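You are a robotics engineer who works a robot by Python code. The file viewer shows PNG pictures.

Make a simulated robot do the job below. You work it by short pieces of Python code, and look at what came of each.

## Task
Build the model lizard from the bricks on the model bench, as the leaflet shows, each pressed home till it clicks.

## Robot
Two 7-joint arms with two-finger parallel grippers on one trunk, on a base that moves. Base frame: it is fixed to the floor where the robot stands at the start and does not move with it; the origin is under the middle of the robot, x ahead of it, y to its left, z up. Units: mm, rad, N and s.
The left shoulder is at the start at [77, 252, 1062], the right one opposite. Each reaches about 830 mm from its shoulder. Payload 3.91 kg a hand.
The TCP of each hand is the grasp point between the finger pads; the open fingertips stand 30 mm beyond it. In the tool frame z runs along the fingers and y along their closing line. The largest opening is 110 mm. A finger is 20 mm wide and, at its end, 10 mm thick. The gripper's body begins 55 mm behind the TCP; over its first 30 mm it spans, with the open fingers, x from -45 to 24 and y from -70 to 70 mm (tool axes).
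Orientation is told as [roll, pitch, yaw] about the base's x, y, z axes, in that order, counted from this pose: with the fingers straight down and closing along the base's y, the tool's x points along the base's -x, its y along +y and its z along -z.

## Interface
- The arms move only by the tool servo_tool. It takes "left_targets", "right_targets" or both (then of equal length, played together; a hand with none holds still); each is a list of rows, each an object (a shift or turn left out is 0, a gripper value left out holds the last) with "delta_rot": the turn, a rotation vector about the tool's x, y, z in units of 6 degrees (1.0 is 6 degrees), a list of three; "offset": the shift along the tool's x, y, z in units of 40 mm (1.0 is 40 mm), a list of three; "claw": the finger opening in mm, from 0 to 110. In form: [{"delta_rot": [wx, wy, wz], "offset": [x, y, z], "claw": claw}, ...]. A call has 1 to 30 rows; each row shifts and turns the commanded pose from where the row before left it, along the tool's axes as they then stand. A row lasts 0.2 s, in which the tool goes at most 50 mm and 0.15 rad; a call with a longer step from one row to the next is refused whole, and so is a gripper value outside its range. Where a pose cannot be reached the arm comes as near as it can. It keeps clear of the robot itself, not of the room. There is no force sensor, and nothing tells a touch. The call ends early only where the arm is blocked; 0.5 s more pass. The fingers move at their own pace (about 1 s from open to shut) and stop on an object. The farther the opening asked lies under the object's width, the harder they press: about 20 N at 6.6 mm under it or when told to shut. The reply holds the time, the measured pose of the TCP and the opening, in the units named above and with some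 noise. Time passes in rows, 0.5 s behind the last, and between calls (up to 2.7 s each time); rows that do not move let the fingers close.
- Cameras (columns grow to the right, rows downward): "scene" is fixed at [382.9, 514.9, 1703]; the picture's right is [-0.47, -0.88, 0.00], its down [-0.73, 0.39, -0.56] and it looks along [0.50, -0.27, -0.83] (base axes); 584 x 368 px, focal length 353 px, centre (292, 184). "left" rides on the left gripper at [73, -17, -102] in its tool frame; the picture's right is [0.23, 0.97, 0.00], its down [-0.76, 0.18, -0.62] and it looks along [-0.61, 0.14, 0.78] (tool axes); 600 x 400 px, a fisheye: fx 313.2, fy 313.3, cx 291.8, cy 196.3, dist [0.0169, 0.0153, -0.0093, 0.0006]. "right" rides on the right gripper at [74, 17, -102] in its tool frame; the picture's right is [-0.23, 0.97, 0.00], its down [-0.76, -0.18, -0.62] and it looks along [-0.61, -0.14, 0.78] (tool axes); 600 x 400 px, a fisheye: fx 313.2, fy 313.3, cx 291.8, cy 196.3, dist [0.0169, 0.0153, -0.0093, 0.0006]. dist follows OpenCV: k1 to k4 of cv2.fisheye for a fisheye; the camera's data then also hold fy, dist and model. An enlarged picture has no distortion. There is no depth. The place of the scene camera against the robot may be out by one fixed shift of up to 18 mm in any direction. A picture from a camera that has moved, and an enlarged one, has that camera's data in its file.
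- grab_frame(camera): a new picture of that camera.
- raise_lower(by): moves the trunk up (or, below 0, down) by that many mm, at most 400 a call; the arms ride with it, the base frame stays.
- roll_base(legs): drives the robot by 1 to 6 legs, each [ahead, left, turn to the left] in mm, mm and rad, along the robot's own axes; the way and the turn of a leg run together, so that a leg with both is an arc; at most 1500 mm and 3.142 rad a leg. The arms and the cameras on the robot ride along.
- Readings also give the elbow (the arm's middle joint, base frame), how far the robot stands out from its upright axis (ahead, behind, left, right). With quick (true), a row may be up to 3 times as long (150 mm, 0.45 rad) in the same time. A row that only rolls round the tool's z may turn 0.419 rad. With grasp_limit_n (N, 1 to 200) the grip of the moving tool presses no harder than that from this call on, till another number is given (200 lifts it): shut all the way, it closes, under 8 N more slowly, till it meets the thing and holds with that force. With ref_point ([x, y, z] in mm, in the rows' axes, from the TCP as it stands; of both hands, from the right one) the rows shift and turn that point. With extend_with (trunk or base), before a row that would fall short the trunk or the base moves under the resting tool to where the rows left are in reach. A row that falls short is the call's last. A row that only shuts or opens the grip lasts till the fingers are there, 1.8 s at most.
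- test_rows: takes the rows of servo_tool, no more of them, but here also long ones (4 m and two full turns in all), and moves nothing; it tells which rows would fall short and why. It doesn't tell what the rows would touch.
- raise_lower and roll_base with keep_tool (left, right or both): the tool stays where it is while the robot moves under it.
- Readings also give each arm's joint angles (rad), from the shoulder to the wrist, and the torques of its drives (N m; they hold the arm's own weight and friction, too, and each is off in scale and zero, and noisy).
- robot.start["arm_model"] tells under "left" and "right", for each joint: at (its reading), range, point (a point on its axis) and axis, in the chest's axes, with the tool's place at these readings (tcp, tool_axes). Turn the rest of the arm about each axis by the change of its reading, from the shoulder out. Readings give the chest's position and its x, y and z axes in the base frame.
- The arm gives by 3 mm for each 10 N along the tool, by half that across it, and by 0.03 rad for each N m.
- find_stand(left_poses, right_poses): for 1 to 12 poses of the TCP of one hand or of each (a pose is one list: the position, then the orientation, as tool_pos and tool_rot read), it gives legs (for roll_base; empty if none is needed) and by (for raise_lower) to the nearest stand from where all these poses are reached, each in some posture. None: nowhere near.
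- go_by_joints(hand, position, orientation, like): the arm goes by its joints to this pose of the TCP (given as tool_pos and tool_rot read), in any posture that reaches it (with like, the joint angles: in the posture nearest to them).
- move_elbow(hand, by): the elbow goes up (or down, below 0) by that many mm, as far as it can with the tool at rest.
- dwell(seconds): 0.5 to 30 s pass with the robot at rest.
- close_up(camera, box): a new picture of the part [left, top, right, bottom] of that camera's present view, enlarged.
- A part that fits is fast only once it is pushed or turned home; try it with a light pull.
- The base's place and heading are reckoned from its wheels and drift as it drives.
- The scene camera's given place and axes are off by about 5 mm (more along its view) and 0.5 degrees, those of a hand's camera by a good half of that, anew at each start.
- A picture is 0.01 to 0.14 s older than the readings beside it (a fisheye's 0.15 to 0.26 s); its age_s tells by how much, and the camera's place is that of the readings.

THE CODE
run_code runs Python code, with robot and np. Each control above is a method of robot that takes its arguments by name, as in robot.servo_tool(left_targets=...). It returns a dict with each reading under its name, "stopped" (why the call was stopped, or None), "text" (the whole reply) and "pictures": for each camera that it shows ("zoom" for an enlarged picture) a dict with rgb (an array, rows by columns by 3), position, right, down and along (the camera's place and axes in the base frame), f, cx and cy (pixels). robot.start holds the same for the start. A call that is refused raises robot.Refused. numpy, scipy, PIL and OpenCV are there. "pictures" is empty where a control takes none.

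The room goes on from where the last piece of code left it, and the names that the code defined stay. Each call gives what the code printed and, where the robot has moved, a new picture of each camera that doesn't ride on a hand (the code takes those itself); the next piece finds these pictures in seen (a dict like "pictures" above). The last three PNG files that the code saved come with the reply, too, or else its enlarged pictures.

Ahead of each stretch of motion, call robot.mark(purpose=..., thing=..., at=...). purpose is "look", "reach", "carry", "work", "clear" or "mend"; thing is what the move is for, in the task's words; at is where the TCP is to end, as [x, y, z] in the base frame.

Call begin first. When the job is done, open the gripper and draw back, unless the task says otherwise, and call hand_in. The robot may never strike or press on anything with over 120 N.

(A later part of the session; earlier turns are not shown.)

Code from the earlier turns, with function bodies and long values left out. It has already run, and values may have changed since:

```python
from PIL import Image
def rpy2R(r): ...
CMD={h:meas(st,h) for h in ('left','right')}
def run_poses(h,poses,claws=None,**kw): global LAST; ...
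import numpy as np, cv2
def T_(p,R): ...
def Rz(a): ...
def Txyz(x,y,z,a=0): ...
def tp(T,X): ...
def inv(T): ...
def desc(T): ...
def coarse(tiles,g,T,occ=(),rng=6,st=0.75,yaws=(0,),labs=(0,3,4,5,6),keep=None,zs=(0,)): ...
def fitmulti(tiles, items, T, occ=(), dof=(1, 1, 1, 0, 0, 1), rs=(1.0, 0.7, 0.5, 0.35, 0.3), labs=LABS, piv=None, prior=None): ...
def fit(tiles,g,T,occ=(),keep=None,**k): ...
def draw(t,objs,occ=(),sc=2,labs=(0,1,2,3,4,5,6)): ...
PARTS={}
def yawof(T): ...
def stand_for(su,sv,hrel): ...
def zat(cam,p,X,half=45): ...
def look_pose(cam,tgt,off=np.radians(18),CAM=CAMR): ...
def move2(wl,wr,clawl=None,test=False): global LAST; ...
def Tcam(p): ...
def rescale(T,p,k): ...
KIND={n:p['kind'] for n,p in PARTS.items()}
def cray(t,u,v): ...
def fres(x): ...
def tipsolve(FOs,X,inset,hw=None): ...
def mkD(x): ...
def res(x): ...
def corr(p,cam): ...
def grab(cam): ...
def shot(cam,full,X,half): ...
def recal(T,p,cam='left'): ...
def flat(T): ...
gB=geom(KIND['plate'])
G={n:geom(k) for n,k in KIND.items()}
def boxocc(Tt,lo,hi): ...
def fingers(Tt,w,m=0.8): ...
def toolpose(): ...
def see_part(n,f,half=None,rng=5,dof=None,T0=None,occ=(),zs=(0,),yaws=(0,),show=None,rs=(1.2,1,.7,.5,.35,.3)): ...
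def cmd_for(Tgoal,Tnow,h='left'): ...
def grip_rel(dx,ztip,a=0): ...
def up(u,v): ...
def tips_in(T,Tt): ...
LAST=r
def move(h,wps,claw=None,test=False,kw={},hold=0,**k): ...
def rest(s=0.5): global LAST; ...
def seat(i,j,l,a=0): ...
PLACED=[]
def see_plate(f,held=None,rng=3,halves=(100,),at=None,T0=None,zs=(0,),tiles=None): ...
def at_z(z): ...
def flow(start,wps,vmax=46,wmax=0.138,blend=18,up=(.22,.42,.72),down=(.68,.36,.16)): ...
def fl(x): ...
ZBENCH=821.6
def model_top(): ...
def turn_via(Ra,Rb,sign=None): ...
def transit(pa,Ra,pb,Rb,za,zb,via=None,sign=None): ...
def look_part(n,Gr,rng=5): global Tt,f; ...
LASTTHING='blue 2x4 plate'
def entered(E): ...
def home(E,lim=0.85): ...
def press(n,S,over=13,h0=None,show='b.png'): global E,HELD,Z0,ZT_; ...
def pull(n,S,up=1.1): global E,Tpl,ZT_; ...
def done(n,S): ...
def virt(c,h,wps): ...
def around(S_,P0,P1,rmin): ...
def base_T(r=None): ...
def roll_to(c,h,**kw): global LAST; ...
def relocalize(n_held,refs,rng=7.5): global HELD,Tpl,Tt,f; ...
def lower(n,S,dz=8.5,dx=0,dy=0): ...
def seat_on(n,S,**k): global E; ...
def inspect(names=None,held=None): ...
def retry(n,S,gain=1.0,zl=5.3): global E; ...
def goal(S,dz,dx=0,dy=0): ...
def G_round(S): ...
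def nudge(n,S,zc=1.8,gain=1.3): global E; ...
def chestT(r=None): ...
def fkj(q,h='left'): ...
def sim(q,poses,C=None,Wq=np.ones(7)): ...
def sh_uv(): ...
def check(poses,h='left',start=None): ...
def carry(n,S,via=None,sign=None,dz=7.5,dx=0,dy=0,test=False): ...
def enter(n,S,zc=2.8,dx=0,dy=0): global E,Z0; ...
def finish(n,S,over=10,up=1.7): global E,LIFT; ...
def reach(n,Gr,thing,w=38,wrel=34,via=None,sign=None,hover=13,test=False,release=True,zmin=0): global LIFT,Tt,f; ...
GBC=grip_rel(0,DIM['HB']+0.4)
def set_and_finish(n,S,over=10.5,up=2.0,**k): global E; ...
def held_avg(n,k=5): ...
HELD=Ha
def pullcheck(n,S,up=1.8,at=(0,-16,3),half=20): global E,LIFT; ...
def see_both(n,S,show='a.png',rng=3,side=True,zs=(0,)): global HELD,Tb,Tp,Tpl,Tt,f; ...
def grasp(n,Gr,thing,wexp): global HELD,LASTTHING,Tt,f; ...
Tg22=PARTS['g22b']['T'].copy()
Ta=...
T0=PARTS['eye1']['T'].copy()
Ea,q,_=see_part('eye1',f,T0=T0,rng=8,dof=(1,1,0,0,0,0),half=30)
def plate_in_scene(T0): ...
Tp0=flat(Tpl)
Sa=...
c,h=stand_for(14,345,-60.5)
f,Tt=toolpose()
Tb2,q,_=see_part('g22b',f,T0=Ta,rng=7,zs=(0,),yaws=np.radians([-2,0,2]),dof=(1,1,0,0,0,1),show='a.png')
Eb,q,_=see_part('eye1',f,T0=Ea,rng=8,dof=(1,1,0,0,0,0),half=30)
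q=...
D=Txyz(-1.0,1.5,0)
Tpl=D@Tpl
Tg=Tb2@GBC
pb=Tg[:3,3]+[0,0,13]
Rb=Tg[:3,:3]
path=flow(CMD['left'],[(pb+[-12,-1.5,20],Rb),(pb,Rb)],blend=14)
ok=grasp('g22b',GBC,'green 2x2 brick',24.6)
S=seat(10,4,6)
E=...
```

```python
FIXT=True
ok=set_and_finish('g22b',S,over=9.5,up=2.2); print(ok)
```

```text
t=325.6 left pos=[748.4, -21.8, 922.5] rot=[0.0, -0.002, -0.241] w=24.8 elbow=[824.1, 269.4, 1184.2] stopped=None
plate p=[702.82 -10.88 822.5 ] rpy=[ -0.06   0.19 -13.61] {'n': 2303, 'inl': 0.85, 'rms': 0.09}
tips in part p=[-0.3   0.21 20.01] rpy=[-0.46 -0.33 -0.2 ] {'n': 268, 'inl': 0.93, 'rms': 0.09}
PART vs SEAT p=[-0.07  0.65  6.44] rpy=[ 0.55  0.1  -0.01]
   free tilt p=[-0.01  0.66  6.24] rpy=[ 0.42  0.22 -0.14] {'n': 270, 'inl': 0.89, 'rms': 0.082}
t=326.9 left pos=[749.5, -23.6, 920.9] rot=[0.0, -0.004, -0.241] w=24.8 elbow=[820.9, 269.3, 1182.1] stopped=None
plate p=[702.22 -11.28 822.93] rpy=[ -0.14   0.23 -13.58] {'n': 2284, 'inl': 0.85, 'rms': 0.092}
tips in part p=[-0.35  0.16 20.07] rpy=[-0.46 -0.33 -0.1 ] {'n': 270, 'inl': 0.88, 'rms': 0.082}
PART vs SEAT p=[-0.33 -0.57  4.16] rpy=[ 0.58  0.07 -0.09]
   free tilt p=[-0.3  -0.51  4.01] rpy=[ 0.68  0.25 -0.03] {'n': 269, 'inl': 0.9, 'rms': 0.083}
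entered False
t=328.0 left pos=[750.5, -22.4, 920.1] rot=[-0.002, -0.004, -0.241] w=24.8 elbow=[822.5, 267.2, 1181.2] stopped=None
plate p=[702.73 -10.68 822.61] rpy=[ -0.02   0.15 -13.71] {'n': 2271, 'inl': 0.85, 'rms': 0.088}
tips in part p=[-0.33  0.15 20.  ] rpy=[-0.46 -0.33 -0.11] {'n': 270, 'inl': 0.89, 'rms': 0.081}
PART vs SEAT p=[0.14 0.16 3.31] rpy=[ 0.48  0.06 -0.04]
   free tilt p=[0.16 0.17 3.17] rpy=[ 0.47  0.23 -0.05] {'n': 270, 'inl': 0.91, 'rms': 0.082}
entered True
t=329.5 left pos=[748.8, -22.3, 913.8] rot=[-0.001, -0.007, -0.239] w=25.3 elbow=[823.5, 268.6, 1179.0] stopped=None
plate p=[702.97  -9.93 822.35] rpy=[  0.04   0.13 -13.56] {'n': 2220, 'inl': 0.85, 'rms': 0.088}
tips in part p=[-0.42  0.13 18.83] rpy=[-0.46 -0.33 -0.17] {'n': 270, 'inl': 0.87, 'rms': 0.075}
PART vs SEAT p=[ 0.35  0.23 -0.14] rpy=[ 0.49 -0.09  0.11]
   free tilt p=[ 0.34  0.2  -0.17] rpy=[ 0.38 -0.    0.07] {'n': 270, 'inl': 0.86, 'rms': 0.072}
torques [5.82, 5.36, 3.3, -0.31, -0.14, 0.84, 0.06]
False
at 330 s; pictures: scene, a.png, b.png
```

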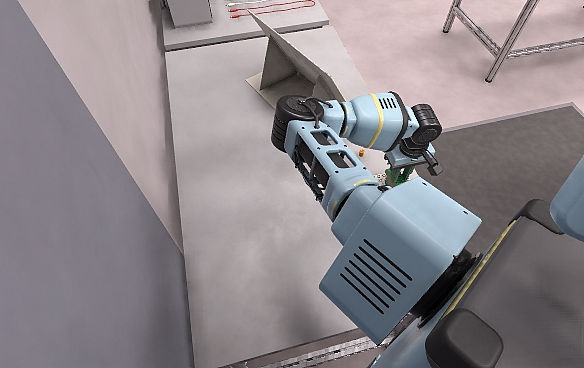

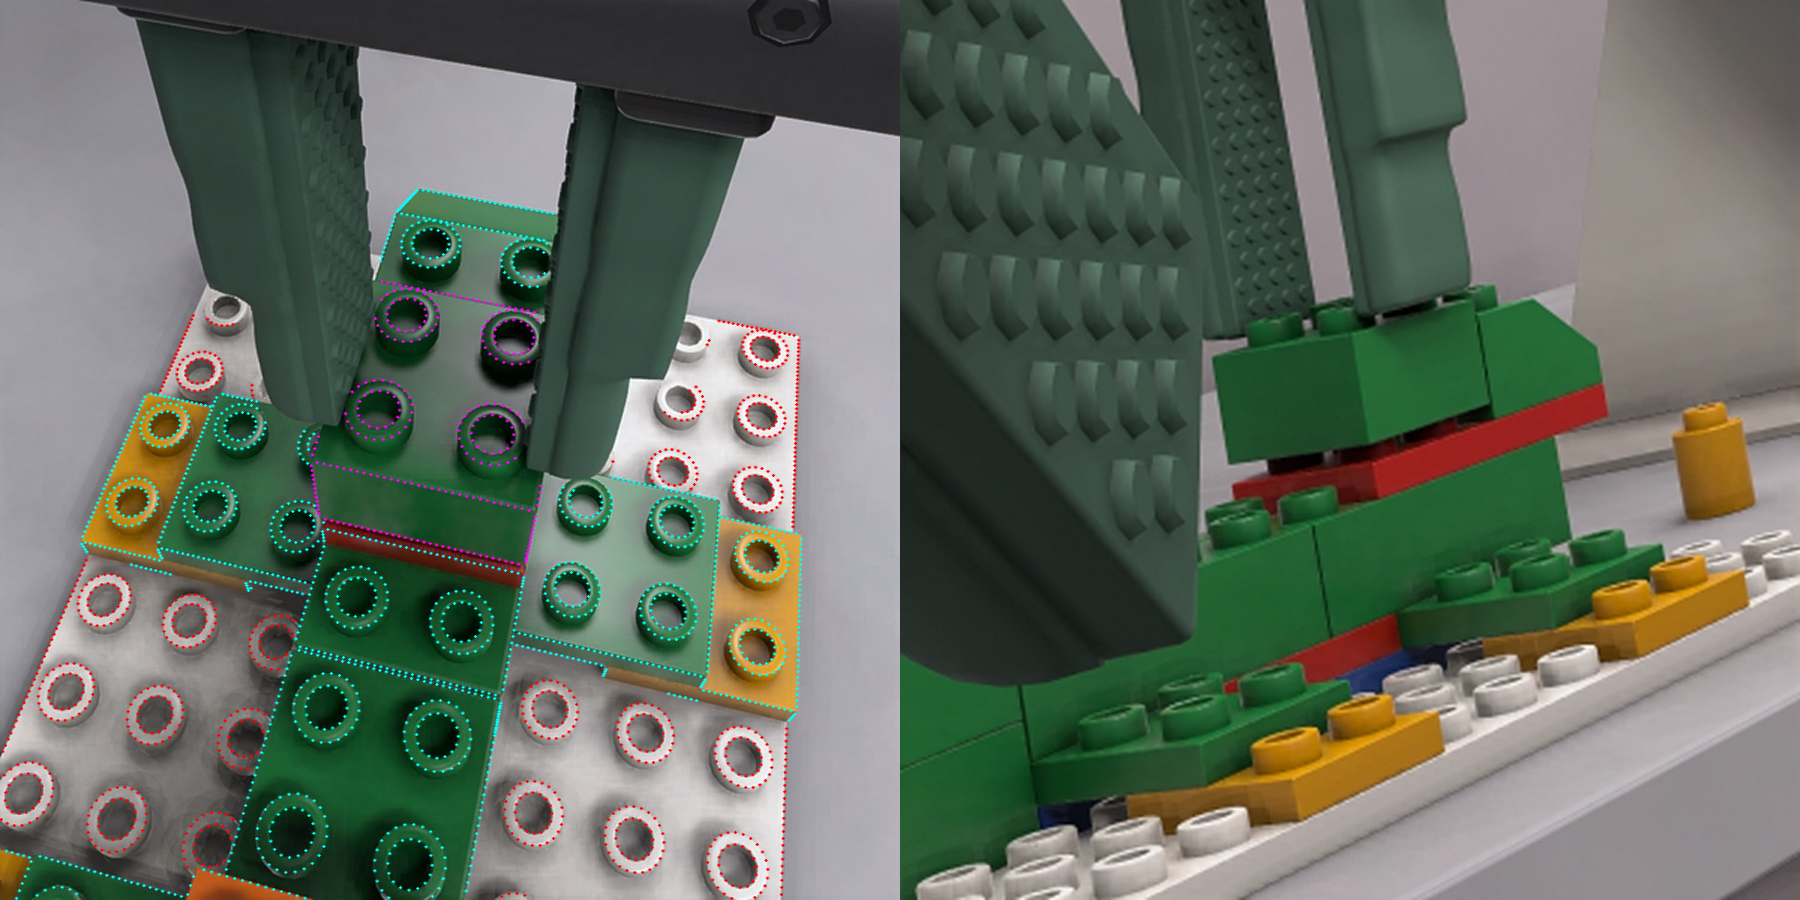

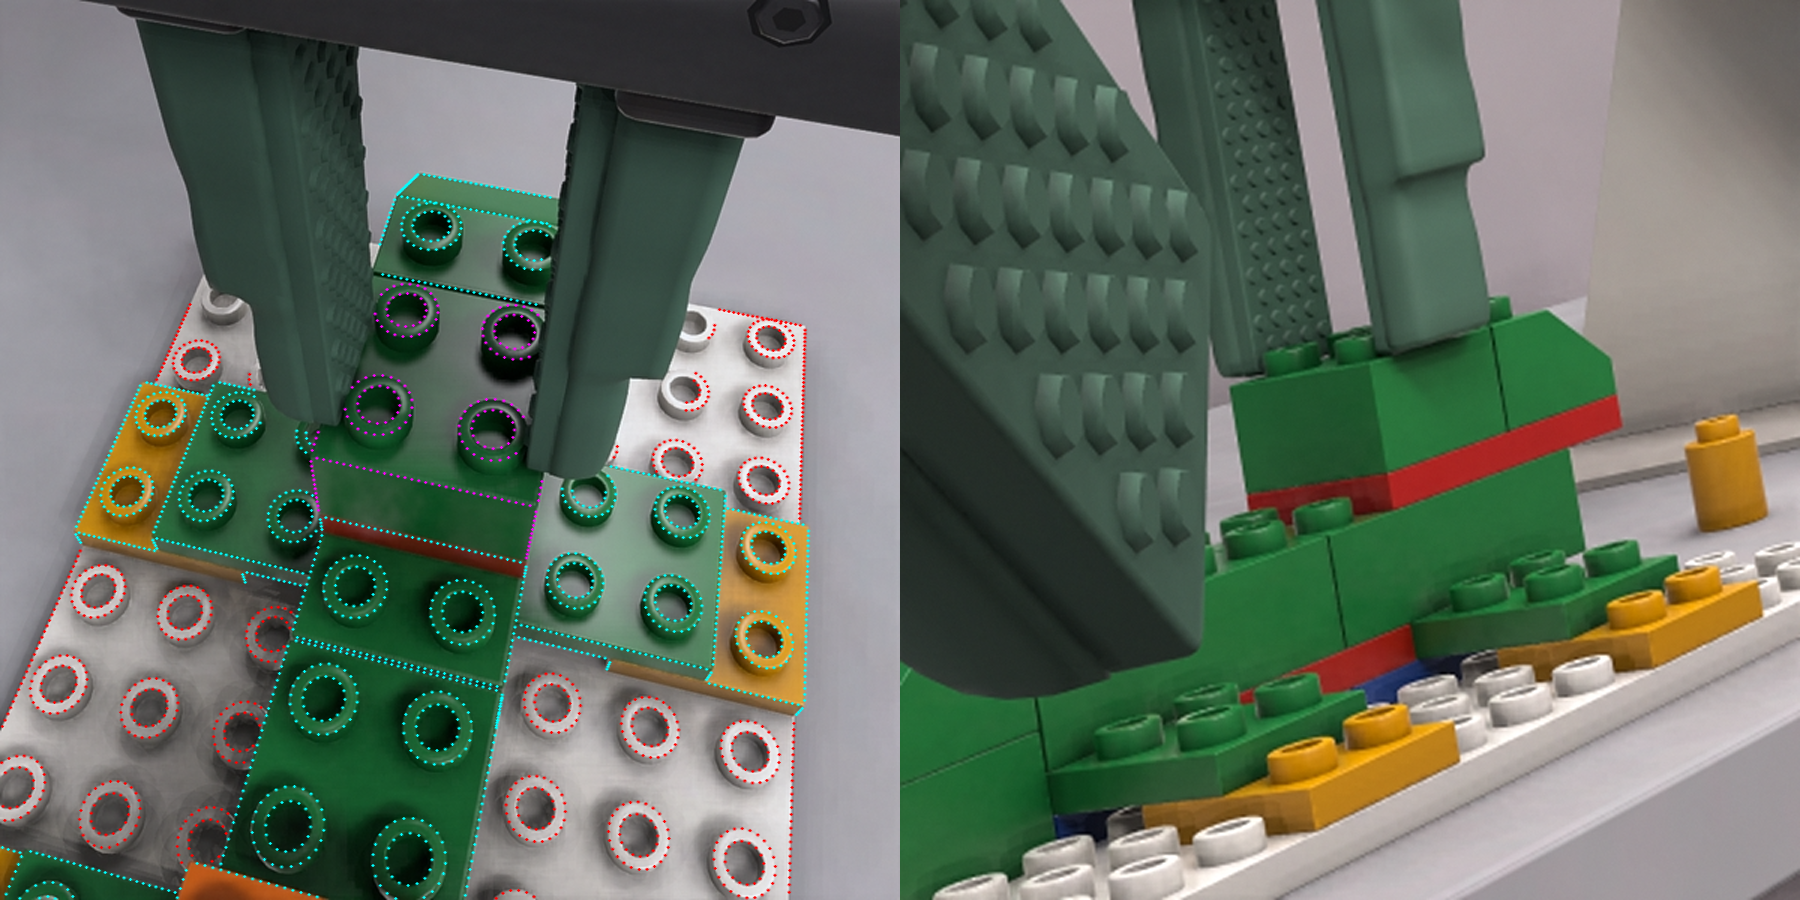

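```python
pullcheck('g22b',S,up=2.2,at=(8,-16,0),half=18)
```

```text
t=330.9 left pos=[747.7, -22.3, 916.4] rot=[0.0, -0.005, -0.241] w=24.7 elbow=[822.9, 267.0, 1180.2] stopped=None
plate p=[702.71 -11.23 825.  ] rpy=[ -0.1    0.09 -13.7 ] {'n': 2224, 'inl': 0.86, 'rms': 0.09}
tips in part p=[-0.43  0.14 18.83] rpy=[-0.46 -0.33 -0.19] {'n': 269, 'inl': 0.87, 'rms': 0.073}
PART vs SEAT p=[ 0.35  0.26 -0.08] rpy=[0.46 0.04 0.12]
   free tilt p=[ 0.34  0.19 -0.12] rpy=[0.26 0.12 0.01] {'n': 271, 'inl': 0.87, 'rms': 0.071}
lift 3.5 False
at 331 s; pictures: scene, a.png, b.png
```

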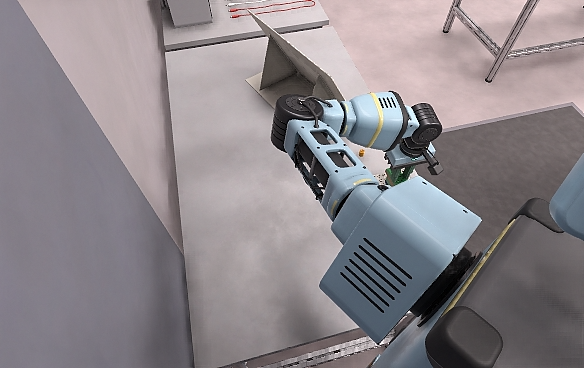

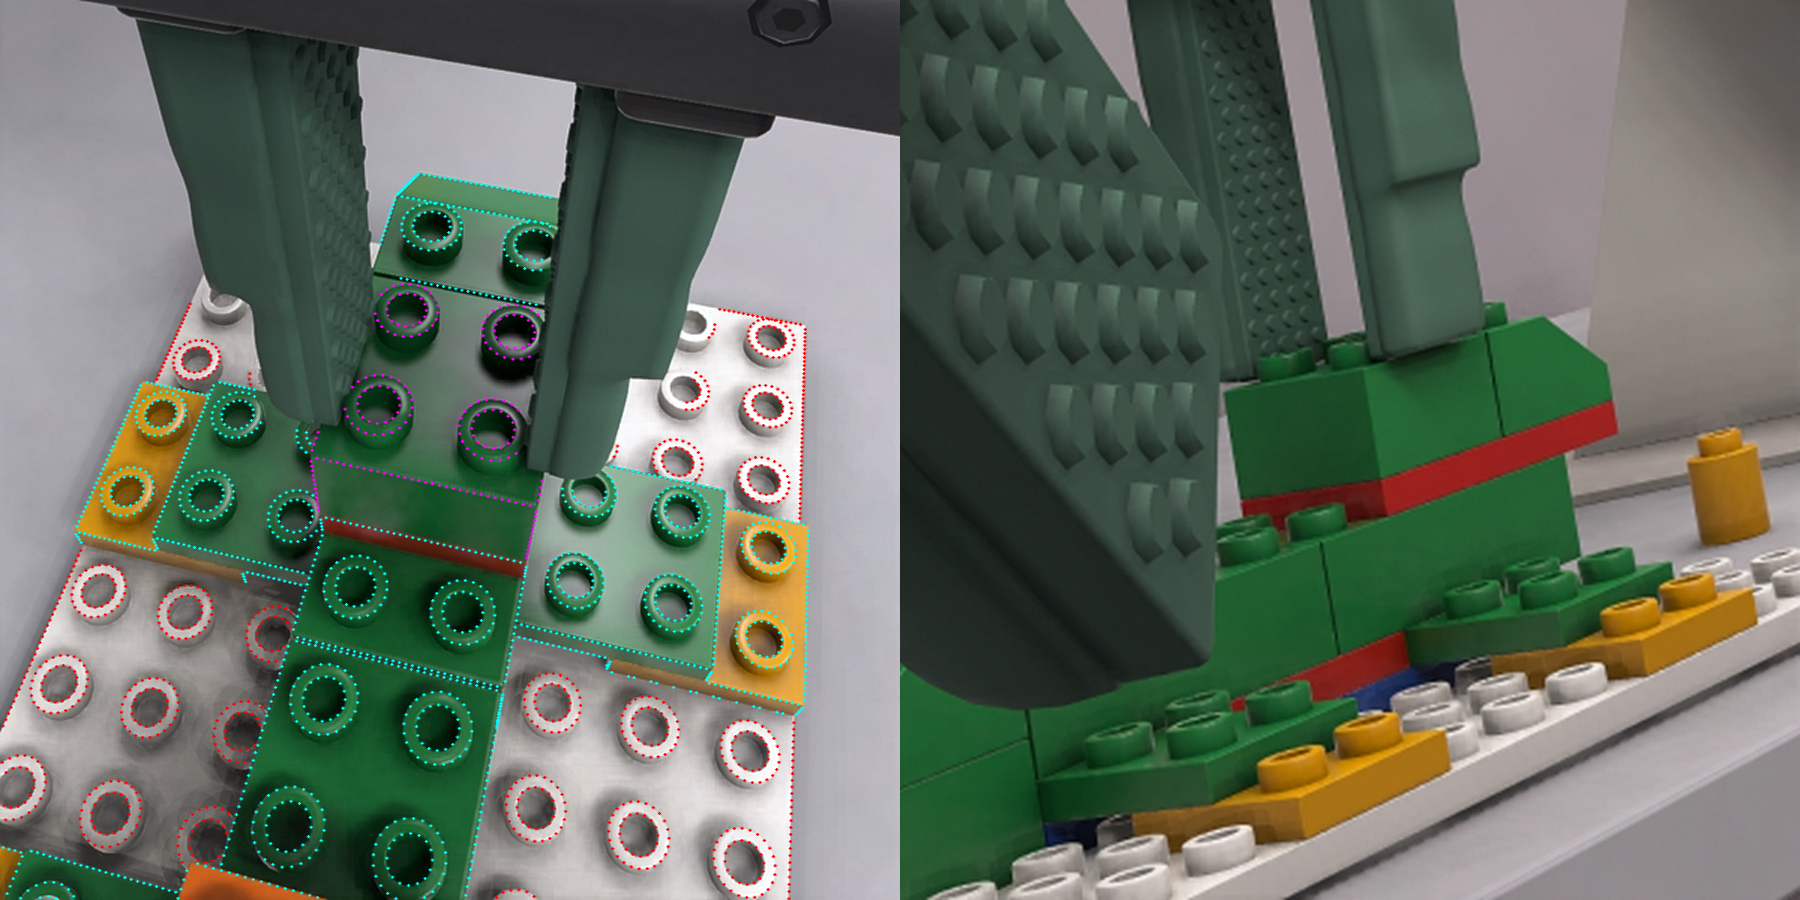

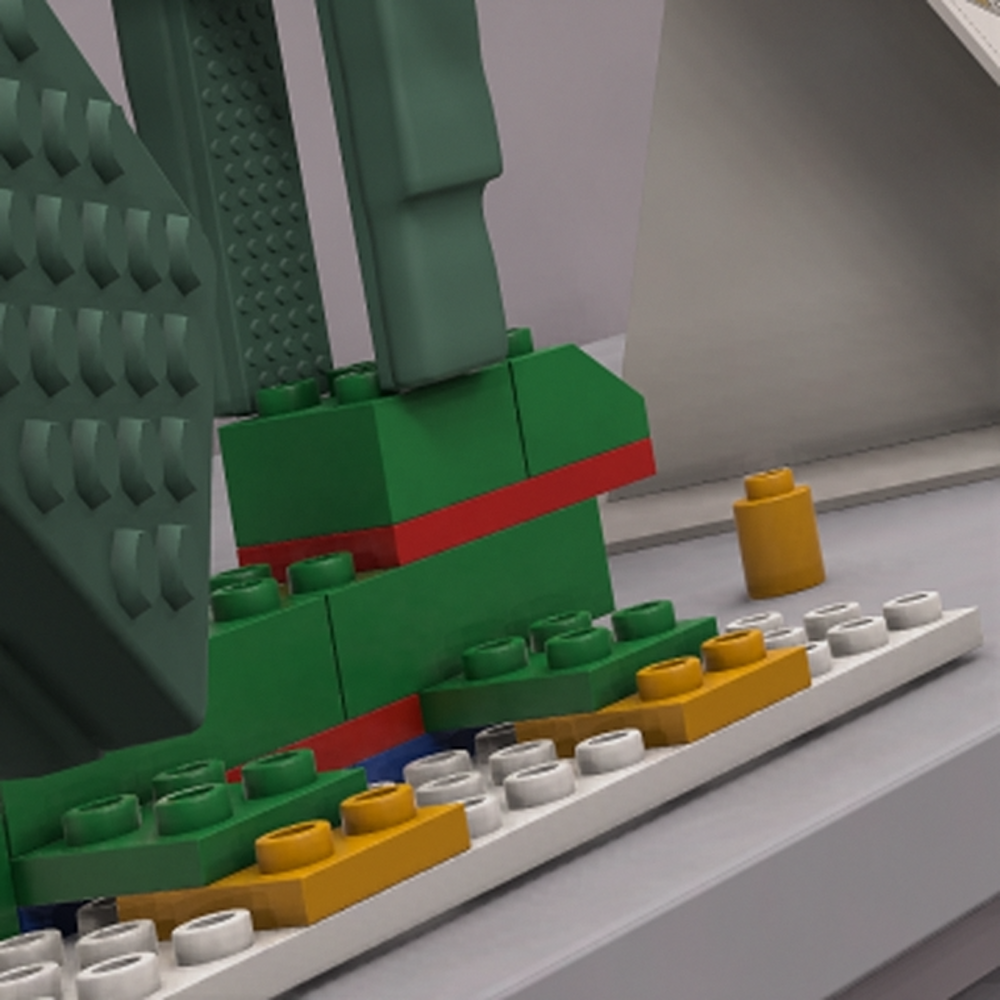

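```python
done('g22b',S); LIFT=2.8
def side_tile(at,held=None,half=16,names=('g22b','gs3','red24','g24a','eye1','eye2')):
    fr=grab('right'); t=shot('right',fr,at,half)
    oc=fingers(fr['tool'],110.)+fingers(Tt,LAST['left_gripper_width'],m=3)+([(G[held[0]],held[1],-3)] if held else [])
    items=[(G[m],Sm,None) for m,Sm in PLACED if m in names]
    Sr=dict(PLACED)['red24']
    T=coarse([t],G['red24'],Tb@Sr,oc+[(G[m],Tb@Sm) for m,Sm in PLACED if m!='red24'],rng=6,st=0.75,zs=np.arange(-5,5.1,.75),labs=(0,1,2))@inv(Sr)
    # keep the depth: only the shift across the line of sight counts
    v=at-np.asarray(t['position']); v/=np.linalg.norm(v)
    for _ in range(2):
        d=T[:3,3]-Tb[:3,3]; T=T_(Tb[:3,3]+d-v*(d@v),Tb[:3,:3])
        T,q=fitmulti([t],items,T,oc,dof=(0,1,1,0,0,0),rs=(1.2,1,.7,.5,.4),labs=(0,1,2,3))
    d=T[:3,3]-Tb[:3,3]; t=dict(t); t['position']=np.asarray(t['position'])-d
    return t,oc,q,d
t,oc,q,d=side_tile(tp(Tb@seat(10.5,4,9),[0,0,0])); print(q,d)
Image.fromarray(draw(t,[(G[m],Tb@Sm,(0,255,255)) for m,Sm in PLACED],oc,sc=1.5)[::-1,::-1]).save('a.png')
yp=yawof(Tpl)
for n in ('eye1','eye2'): PARTS[n]['T']=Txyz(PARTS[n]['T'][0,3],PARTS[n]['T'][1,3],ZBENCH,yp)
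PARTS['eye1']['T'][:2,3]=[949.5,82.5]
la=np.radians(17); Rl=rpy2R([0,-la,0]); GE1=T_(np.array([1.3,0,10.5])-30*Rl[:,2],Rl); print(GE1.round(2))
Tg=PARTS['eye1']['T']@GE1; pb=Tg[:3,3]+[0,0,16]; Rb=Tg[:3,:3]
start=at_z(CMD['left'][0][2]-1.8)
A=np.r_[start[0][:2],model_top()+48]; B=pb+[-22,-8,34]
path=flow(start,[(A,start[1]),(B,Rb),(pb,Rb)]); check(path)
o=sim(LAST['left_joint angles'],path); corner=np.array([1008,66,1091.])
for q_,e in o[::6]+[o[-1]]:
    T_1,_,pts=fkj(q_); P=tp(chestT(),np.array(pts)); w=P[5]
    s=np.clip((corner-e)@(w-e)/((w-e)@(w-e)),0,1); print((chestT()@T_1)[:3,3].round(),'wrist',w.round(),'forearm-corner',np.linalg.norm(e+s*(w-e)-corner).round())
```

```text
{'n': 193, 'inl': 0.66, 'rms': 0.084} [-0.70199332  1.42270115  0.68102884]
[[-0.96  0.    0.29 -7.47]
 [ 0.    1.    0.    0.  ]
 [-0.29  0.   -0.96 39.19]
 [ 0.    0.    0.    1.  ]]
elbow v max 492.0 q end [ 1.06  1.56 -1.41  1.68  1.15 -0.93  1.39]
[749. -22. 921.] wrist [ 749.  -22. 1111.] forearm-corner 235.0
[772. -10. 934.] wrist [ 765.   -8. 1124.] forearm-corner 231.0
[809.  11. 928.] wrist [ 790.   16. 1117.] forearm-corner 215.0
[848.  34. 922.] wrist [ 816.   42. 1109.] forearm-corner 193.0
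[887.  57. 916.] wrist [ 843.   68. 1100.] forearm-corner 165.0
[924.  77. 901.] wrist [ 871.   90. 1083.] forearm-corner 139.0
[942.  84. 877.] wrist [ 888.   97. 1058.] forearm-corner 128.0
at 331 s; pictures: scene, a.png
```

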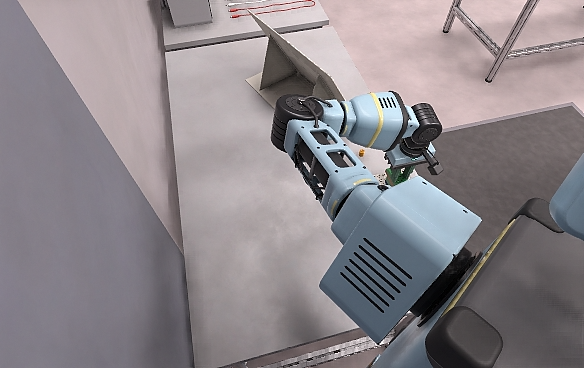

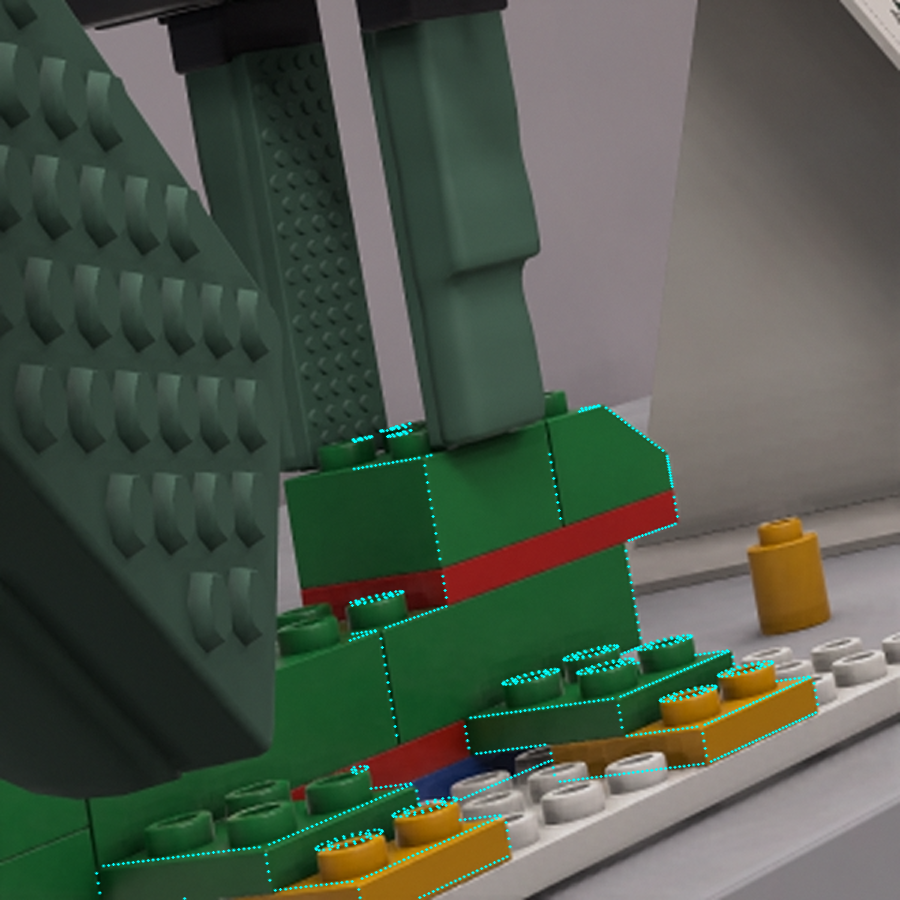

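```python
robot.mark(purpose='clear',thing='green 2x2 brick',at=fl(start[0])); run_poses('left',[start]*2,[None,34]); LIFT=0
robot.mark(purpose='reach',thing='round yellow eye brick',at=fl(Tg[:3,3]))
r=run_poses('left',path); rest()
ok=look_part('eye1',GE1,rng=6); print(ok)
Image.fromarray(np.asarray(f['rgb'])[::-1,::-1]).resize((900,600)).save('b.png')
```

```text
t=332.0 left pos=[749.8, -22.8, 915.7] rot=[-0.002, -0.002, -0.24] w=33.9 elbow=[823.9, 269.1, 1181.4] stopped=None
t=334.2 left pos=[942.4, 85.9, 876.4] rot=[-0.001, -0.296, -0.241] w=33.9 elbow=[824.6, 350.9, 1227.8] stopped=None
eye1 p=[946.54  82.85 822.94] rpy=[  0.    0.  -13.7] {'n': 136, 'inl': 0.99, 'rms': 0.08} moved [-3.   0.4  1.3]
tips in part p=[ 3.13  2.37 26.31] rpy=[ -0.   -16.85  -0.08]
True
at 335 s; pictures: scene, a.png, b.png
```

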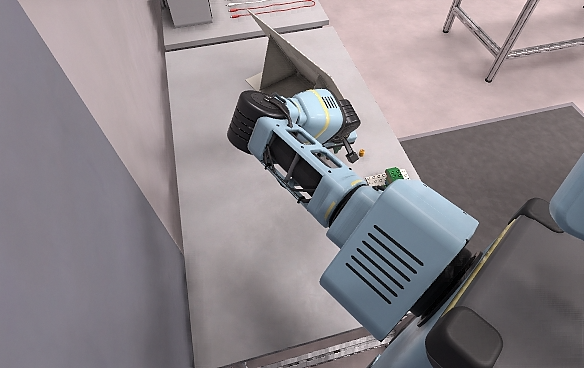

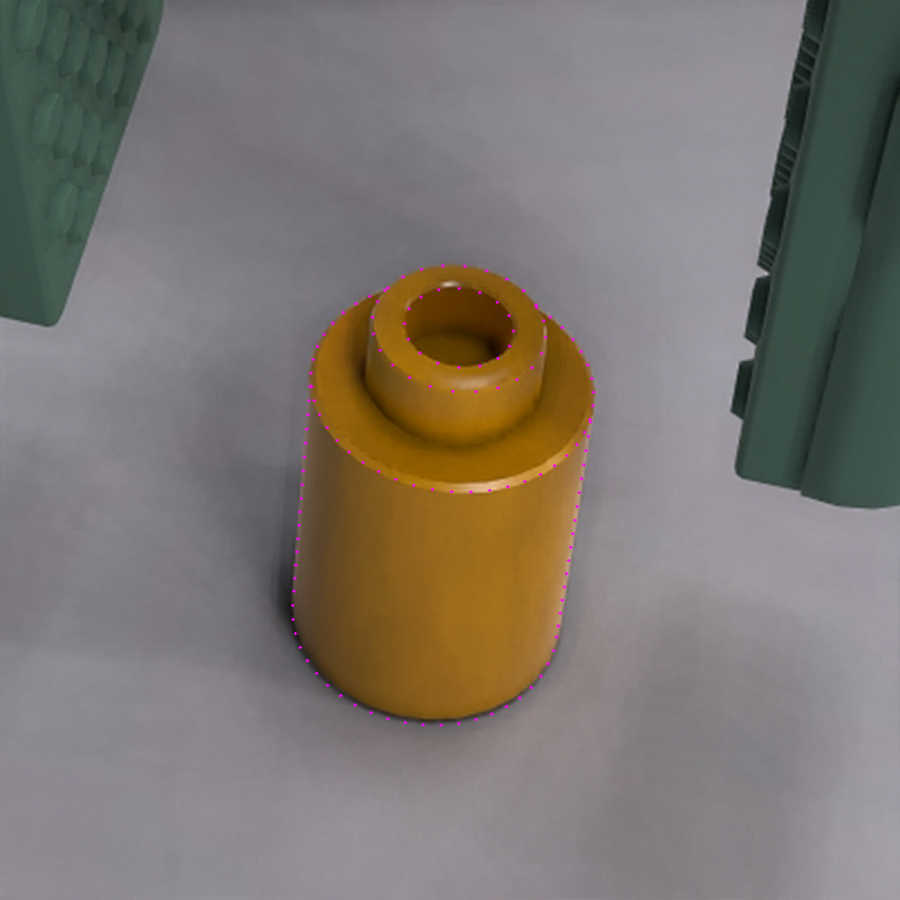

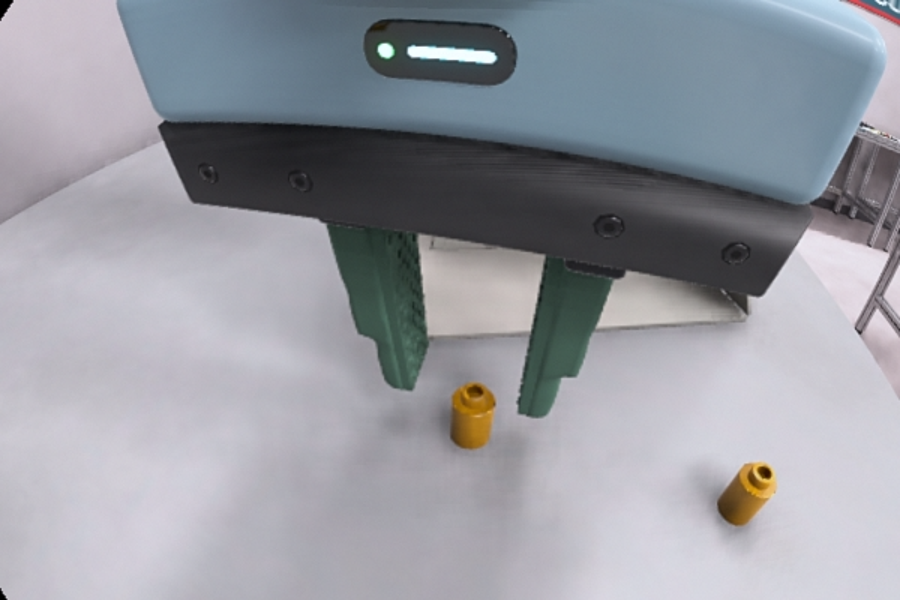

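```python
T0=PARTS['eye2']['T'].copy(); T0[2,3]=PARTS['eye1']['T'][2,3]
T2,q,_=see_part('eye2',f,T0=T0,rng=7,dof=(1,1,0,0,0,0)); print('eye2',desc(T2),q)
if q['inl']>0.7: PARTS['eye2']['T']=T2
FIXT=True
ok=grasp('eye1',GE1,'round yellow eye brick',14.6); print(ok)
t=shot('left',f,tp(Tt@HELD,[0,0,12]),45)
T6,q=fit([t],G['eye1'],Tt@HELD,fingers(Tt,LAST['left_gripper_width']),dof=(1,1,1,1,1,0),rs=(.7,.5,.35,.3)); print('free',desc(T6),q,'fixed',desc(Tt@HELD))
```

```text
eye2 p=[906.98 -15.12 822.94] rpy=[  0.    0.  -13.7] {'n': 135, 'inl': 0.96, 'rms': 0.078}
t=336.2 left pos=[940.1, 83.1, 861.8] rot=[-0.001, -0.296, -0.241] w=14.1 elbow=[823.8, 344.9, 1218.9] stopped=None
tips in part p=[-0.19  0.03 11.5 ] rpy=[ -0. -17.  -0.] {'n': 85, 'inl': 0.8, 'rms': 0.077}
True
free p=[950.48  83.01 821.37] rpy=[  0.66   1.38 -13.8 ] {'n': 82, 'inl': 0.93, 'rms': 0.091} fixed p=[950.16  82.75 821.92] rpy=[-1.00e-02  1.10e-01 -1.38e+01]
at 336 s; pictures: scene, b.png
```

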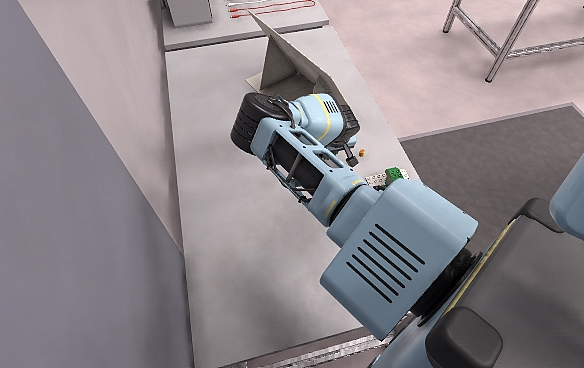

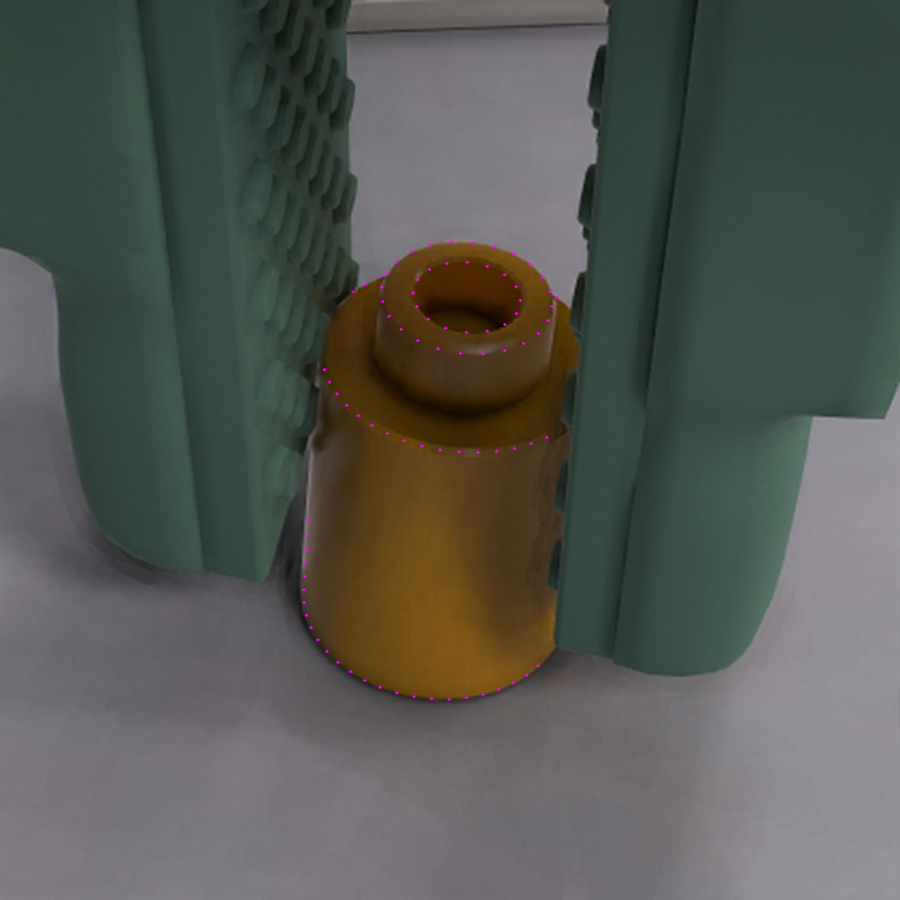

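```python
def see_eye(n,S,rng=3,show='a.png',free=False):
    global HELD,Tpl,Tt,Tp,Tb,f,E
    f,Tt=toolpose()
    Tp,q1,t1=see_part(n,f,T0=Tt@HELD,rng=1.2,dof=(1,1,1,0,0,0))
    Tb,q2,ts=see_plate(f,(n,Tp),rng=rng,halves=(110,))
    # refine the model's place on the head parts close to the seat
    oc=fingers(Tt,LAST['left_gripper_width']); tz=shot('left',f,tp(Tb@S,[0,0,2]),55)
    items=[(G[m],Sm,None) for m,Sm in PLACED if m in ('g22b','gs3','eye1')]
    Th,qh=fitmulti([tz],items,Tb,oc+[(G[n],Tp,-0.8)],dof=(1,1,0,0,0,0),rs=(.7,.5,.35,.3),labs=(0,1,3,4,5,6))
    print('plate',desc(Tb),q2,'head vs plate',(inv(Tb)@Th)[:3,3].round(2),qh)
    print('left only',desc(inv(Tb@S)@Tp),q1)
    t2,oc2,q3,d=side_tile(tp(Tb@S,[0,0,4]),held=(n,Tp))
    occ=oc+fingers(grab('right')['tool'],110.)+[(G[m],Tb@Sm) for m,Sm in PLACED if m in ('g22b','gs3','eye1')]
    Tj,qj=fit([t1,t2],G[n],Tp,occ,dof=(1,1,1,0,0,0),rs=(1.5,1.2,1,.7,.5,.35,.3))
    Tf,qf=fit([t1,t2],G[n],Tj,occ,dof=(1,1,1,1,1,0),rs=(.7,.5,.35,.3))
    print('side',q3,d.round(1)); print('both     ',desc(inv(Tb@S)@Tj),qj); print('both free',desc(inv(Tb@S)@Tf),qf)
    Tp=Tf if free else Tj; HELD=inv(Tt)@Tp; E=inv(Tb@S)@Tp; Tpl=flat(Tb); print('tips in part',desc(tips_in(Tp,Tt)))
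    if show:
        objs=[(G[n],Tp,(255,0,255))]+[(G[m],Tb@Sm,(0,255,255)) for m,Sm in PLACED]
        Image.fromarray(np.hstack([draw(tz,objs,oc,sc=1.5)[::-1,::-1],draw(t2,objs,occ[:-0 or None][:10],sc=1.5)[::-1,::-1]])).save(show)
    return E
S=seat(10.5,3.5,9)
Tg=Tpl@S@Txyz(0,0,9.0)@inv(HELD); pb,Rb=cmd_for(Tg,Tt); pa,Ra=CMD['left']
path=flow(CMD['left'],[(pa+[-10,-4,40],Ra),(pb+[22,12,22],Rb),(pb+[0,0,16],Rb),(pb,Rb)]); check(path)
print(np.array([p for p,_ in path]).round())
robot.mark(purpose='carry',thing=LASTTHING,at=fl(pb))
r=run_poses('left',path); rest(); E=see_eye('eye1',S,rng=5.4)
```

```text
elbow v max 490.0 q end [ 1.15  1.23 -1.24  2.05  0.98 -1.52  1.9 ]
[[938.  82. 870.]
 [933.  80. 887.]
 [915.  69. 906.]
 [880.  48. 917.]
 [846.  28. 929.]
 [812.   7. 940.]
 [777. -14. 951.]
 [753. -28. 950.]
 [745. -33. 940.]
 [745. -33. 933.]]
t=338.7 left pos=[747.4, -32.7, 932.4] rot=[-0.002, -0.3, -0.231] w=14.1 elbow=[822.6, 256.8, 1170.5] stopped=None
plate p=[702.14 -11.3  821.91] rpy=[ -0.12   0.13 -13.75] {'n': 2075, 'inl': 0.82, 'rms': 0.083} head vs plate [0.09 0.06 0.  ] {'n': 223, 'inl': 0.97, 'rms': 0.072}
left only p=[ 0.59 -1.52  7.98] rpy=[ 0.07 -0.21  0.39] {'n': 84, 'inl': 0.81, 'rms': 0.067}
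side {'n': 276, 'inl': 0.56, 'rms': 0.091} [ 0.3 -0.1  3.1]
both      p=[ 0.42 -1.57  8.17] rpy=[ 0.07 -0.21  0.39] {'n': 141, 'inl': 0.84, 'rms': 0.079}
both free p=[ 0.43 -1.5   8.18] rpy=[ 0.44 -0.14  0.39] {'n': 139, 'inl': 0.88, 'rms': 0.088}
tips in part p=[ 0.09  0.13 11.3 ] rpy=[ -0. -17.  -0.]
at 339 s; pictures: scene, a.png
```

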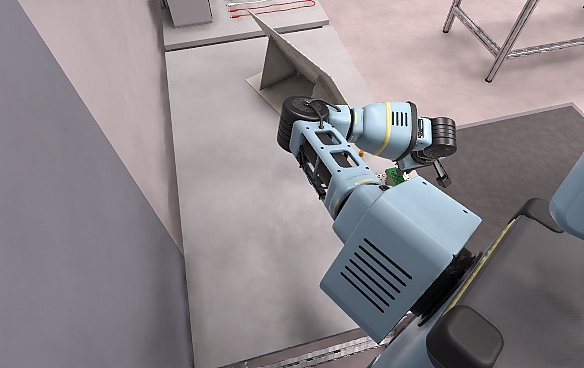

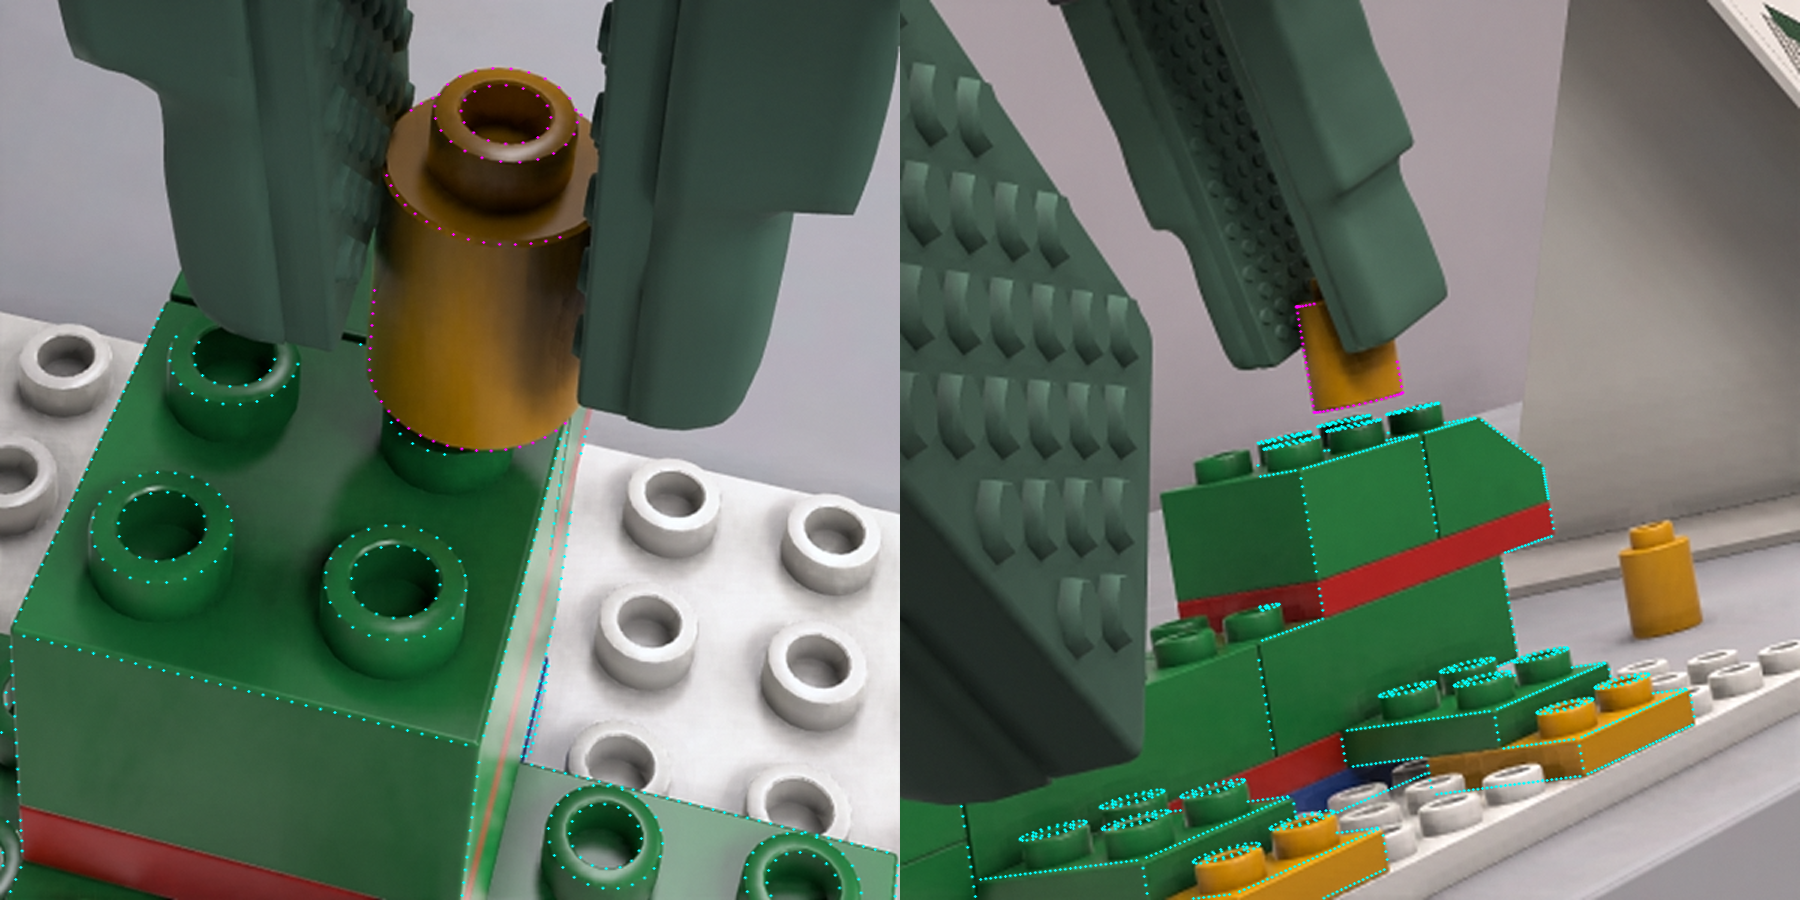

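```python
see_both_bricks=see_both
def see_both(n,S,show='a.png',rng=3,side=True,zs=(0,)):
    if KIND[n][0]=='round': return see_eye(n,S,rng=max(rng,2),show=show)
    return see_both_bricks(n,S,show=show,rng=rng,side=side,zs=zs)
E=enter('eye1',S,zc=3.0); ok=entered(E); print('entered',ok)
```

```text
t=339.5 left pos=[744.8, -31.2, 931.3] rot=[-0.002, -0.301, -0.242] w=14.1 elbow=[819.7, 255.1, 1173.8] stopped=None
plate p=[702.02 -10.17 821.74] rpy=[  0.03   0.2  -13.7 ] {'n': 2098, 'inl': 0.84, 'rms': 0.082} head vs plate [ 0.06 -0.   -0.  ] {'n': 214, 'inl': 0.95, 'rms': 0.073}
left only p=[-0.33 -0.42  7.13] rpy=[ 0.04 -0.21 -0.15] {'n': 84, 'inl': 0.8, 'rms': 0.072}
side {'n': 266, 'inl': 0.53, 'rms': 0.084} [ 0.8 -1.   3.5]
both      p=[-0.43 -0.41  7.2 ] rpy=[ 0.04 -0.21 -0.15] {'n': 141, 'inl': 0.84, 'rms': 0.082}
both free p=[-0.42 -0.33  7.21] rpy=[ 0.49 -0.16 -0.15] {'n': 140, 'inl': 0.82, 'rms': 0.067}
tips in part p=[ 0.1   0.06 11.33] rpy=[  0. -17.  -0.]
t=340.9 left pos=[745.8, -30.3, 928.8] rot=[-0.002, -0.301, -0.242] w=14.1 elbow=[819.8, 254.2, 1171.2] stopped=None
plate p=[701.37  -9.64 822.19] rpy=[ -0.1    0.17 -13.62] {'n': 2071, 'inl': 0.85, 'rms': 0.081} head vs plate [0.13 0.05 0.  ] {'n': 186, 'inl': 0.92, 'rms': 0.066}
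left only p=[0.25 0.02 3.48] rpy=[ 0.04 -0.26 -0.21] {'n': 84, 'inl': 0.8, 'rms': 0.069}
side {'n': 251, 'inl': 0.61, 'rms': 0.096} [ 1.  -1.6  3. ]
both      p=[ 0.17 -0.02  3.58] rpy=[ 0.04 -0.26 -0.21] {'n': 122, 'inl': 0.8, 'rms': 0.071}
both free p=[0.15 0.03 3.58] rpy=[ 0.34 -0.01 -0.21] {'n': 123, 'inl': 0.92, 'rms': 0.09}
tips in part p=[ 0.12  0.11 11.27] rpy=[  0. -17.  -0.]
entered True
at 341 s; pictures: scene, a.png
```

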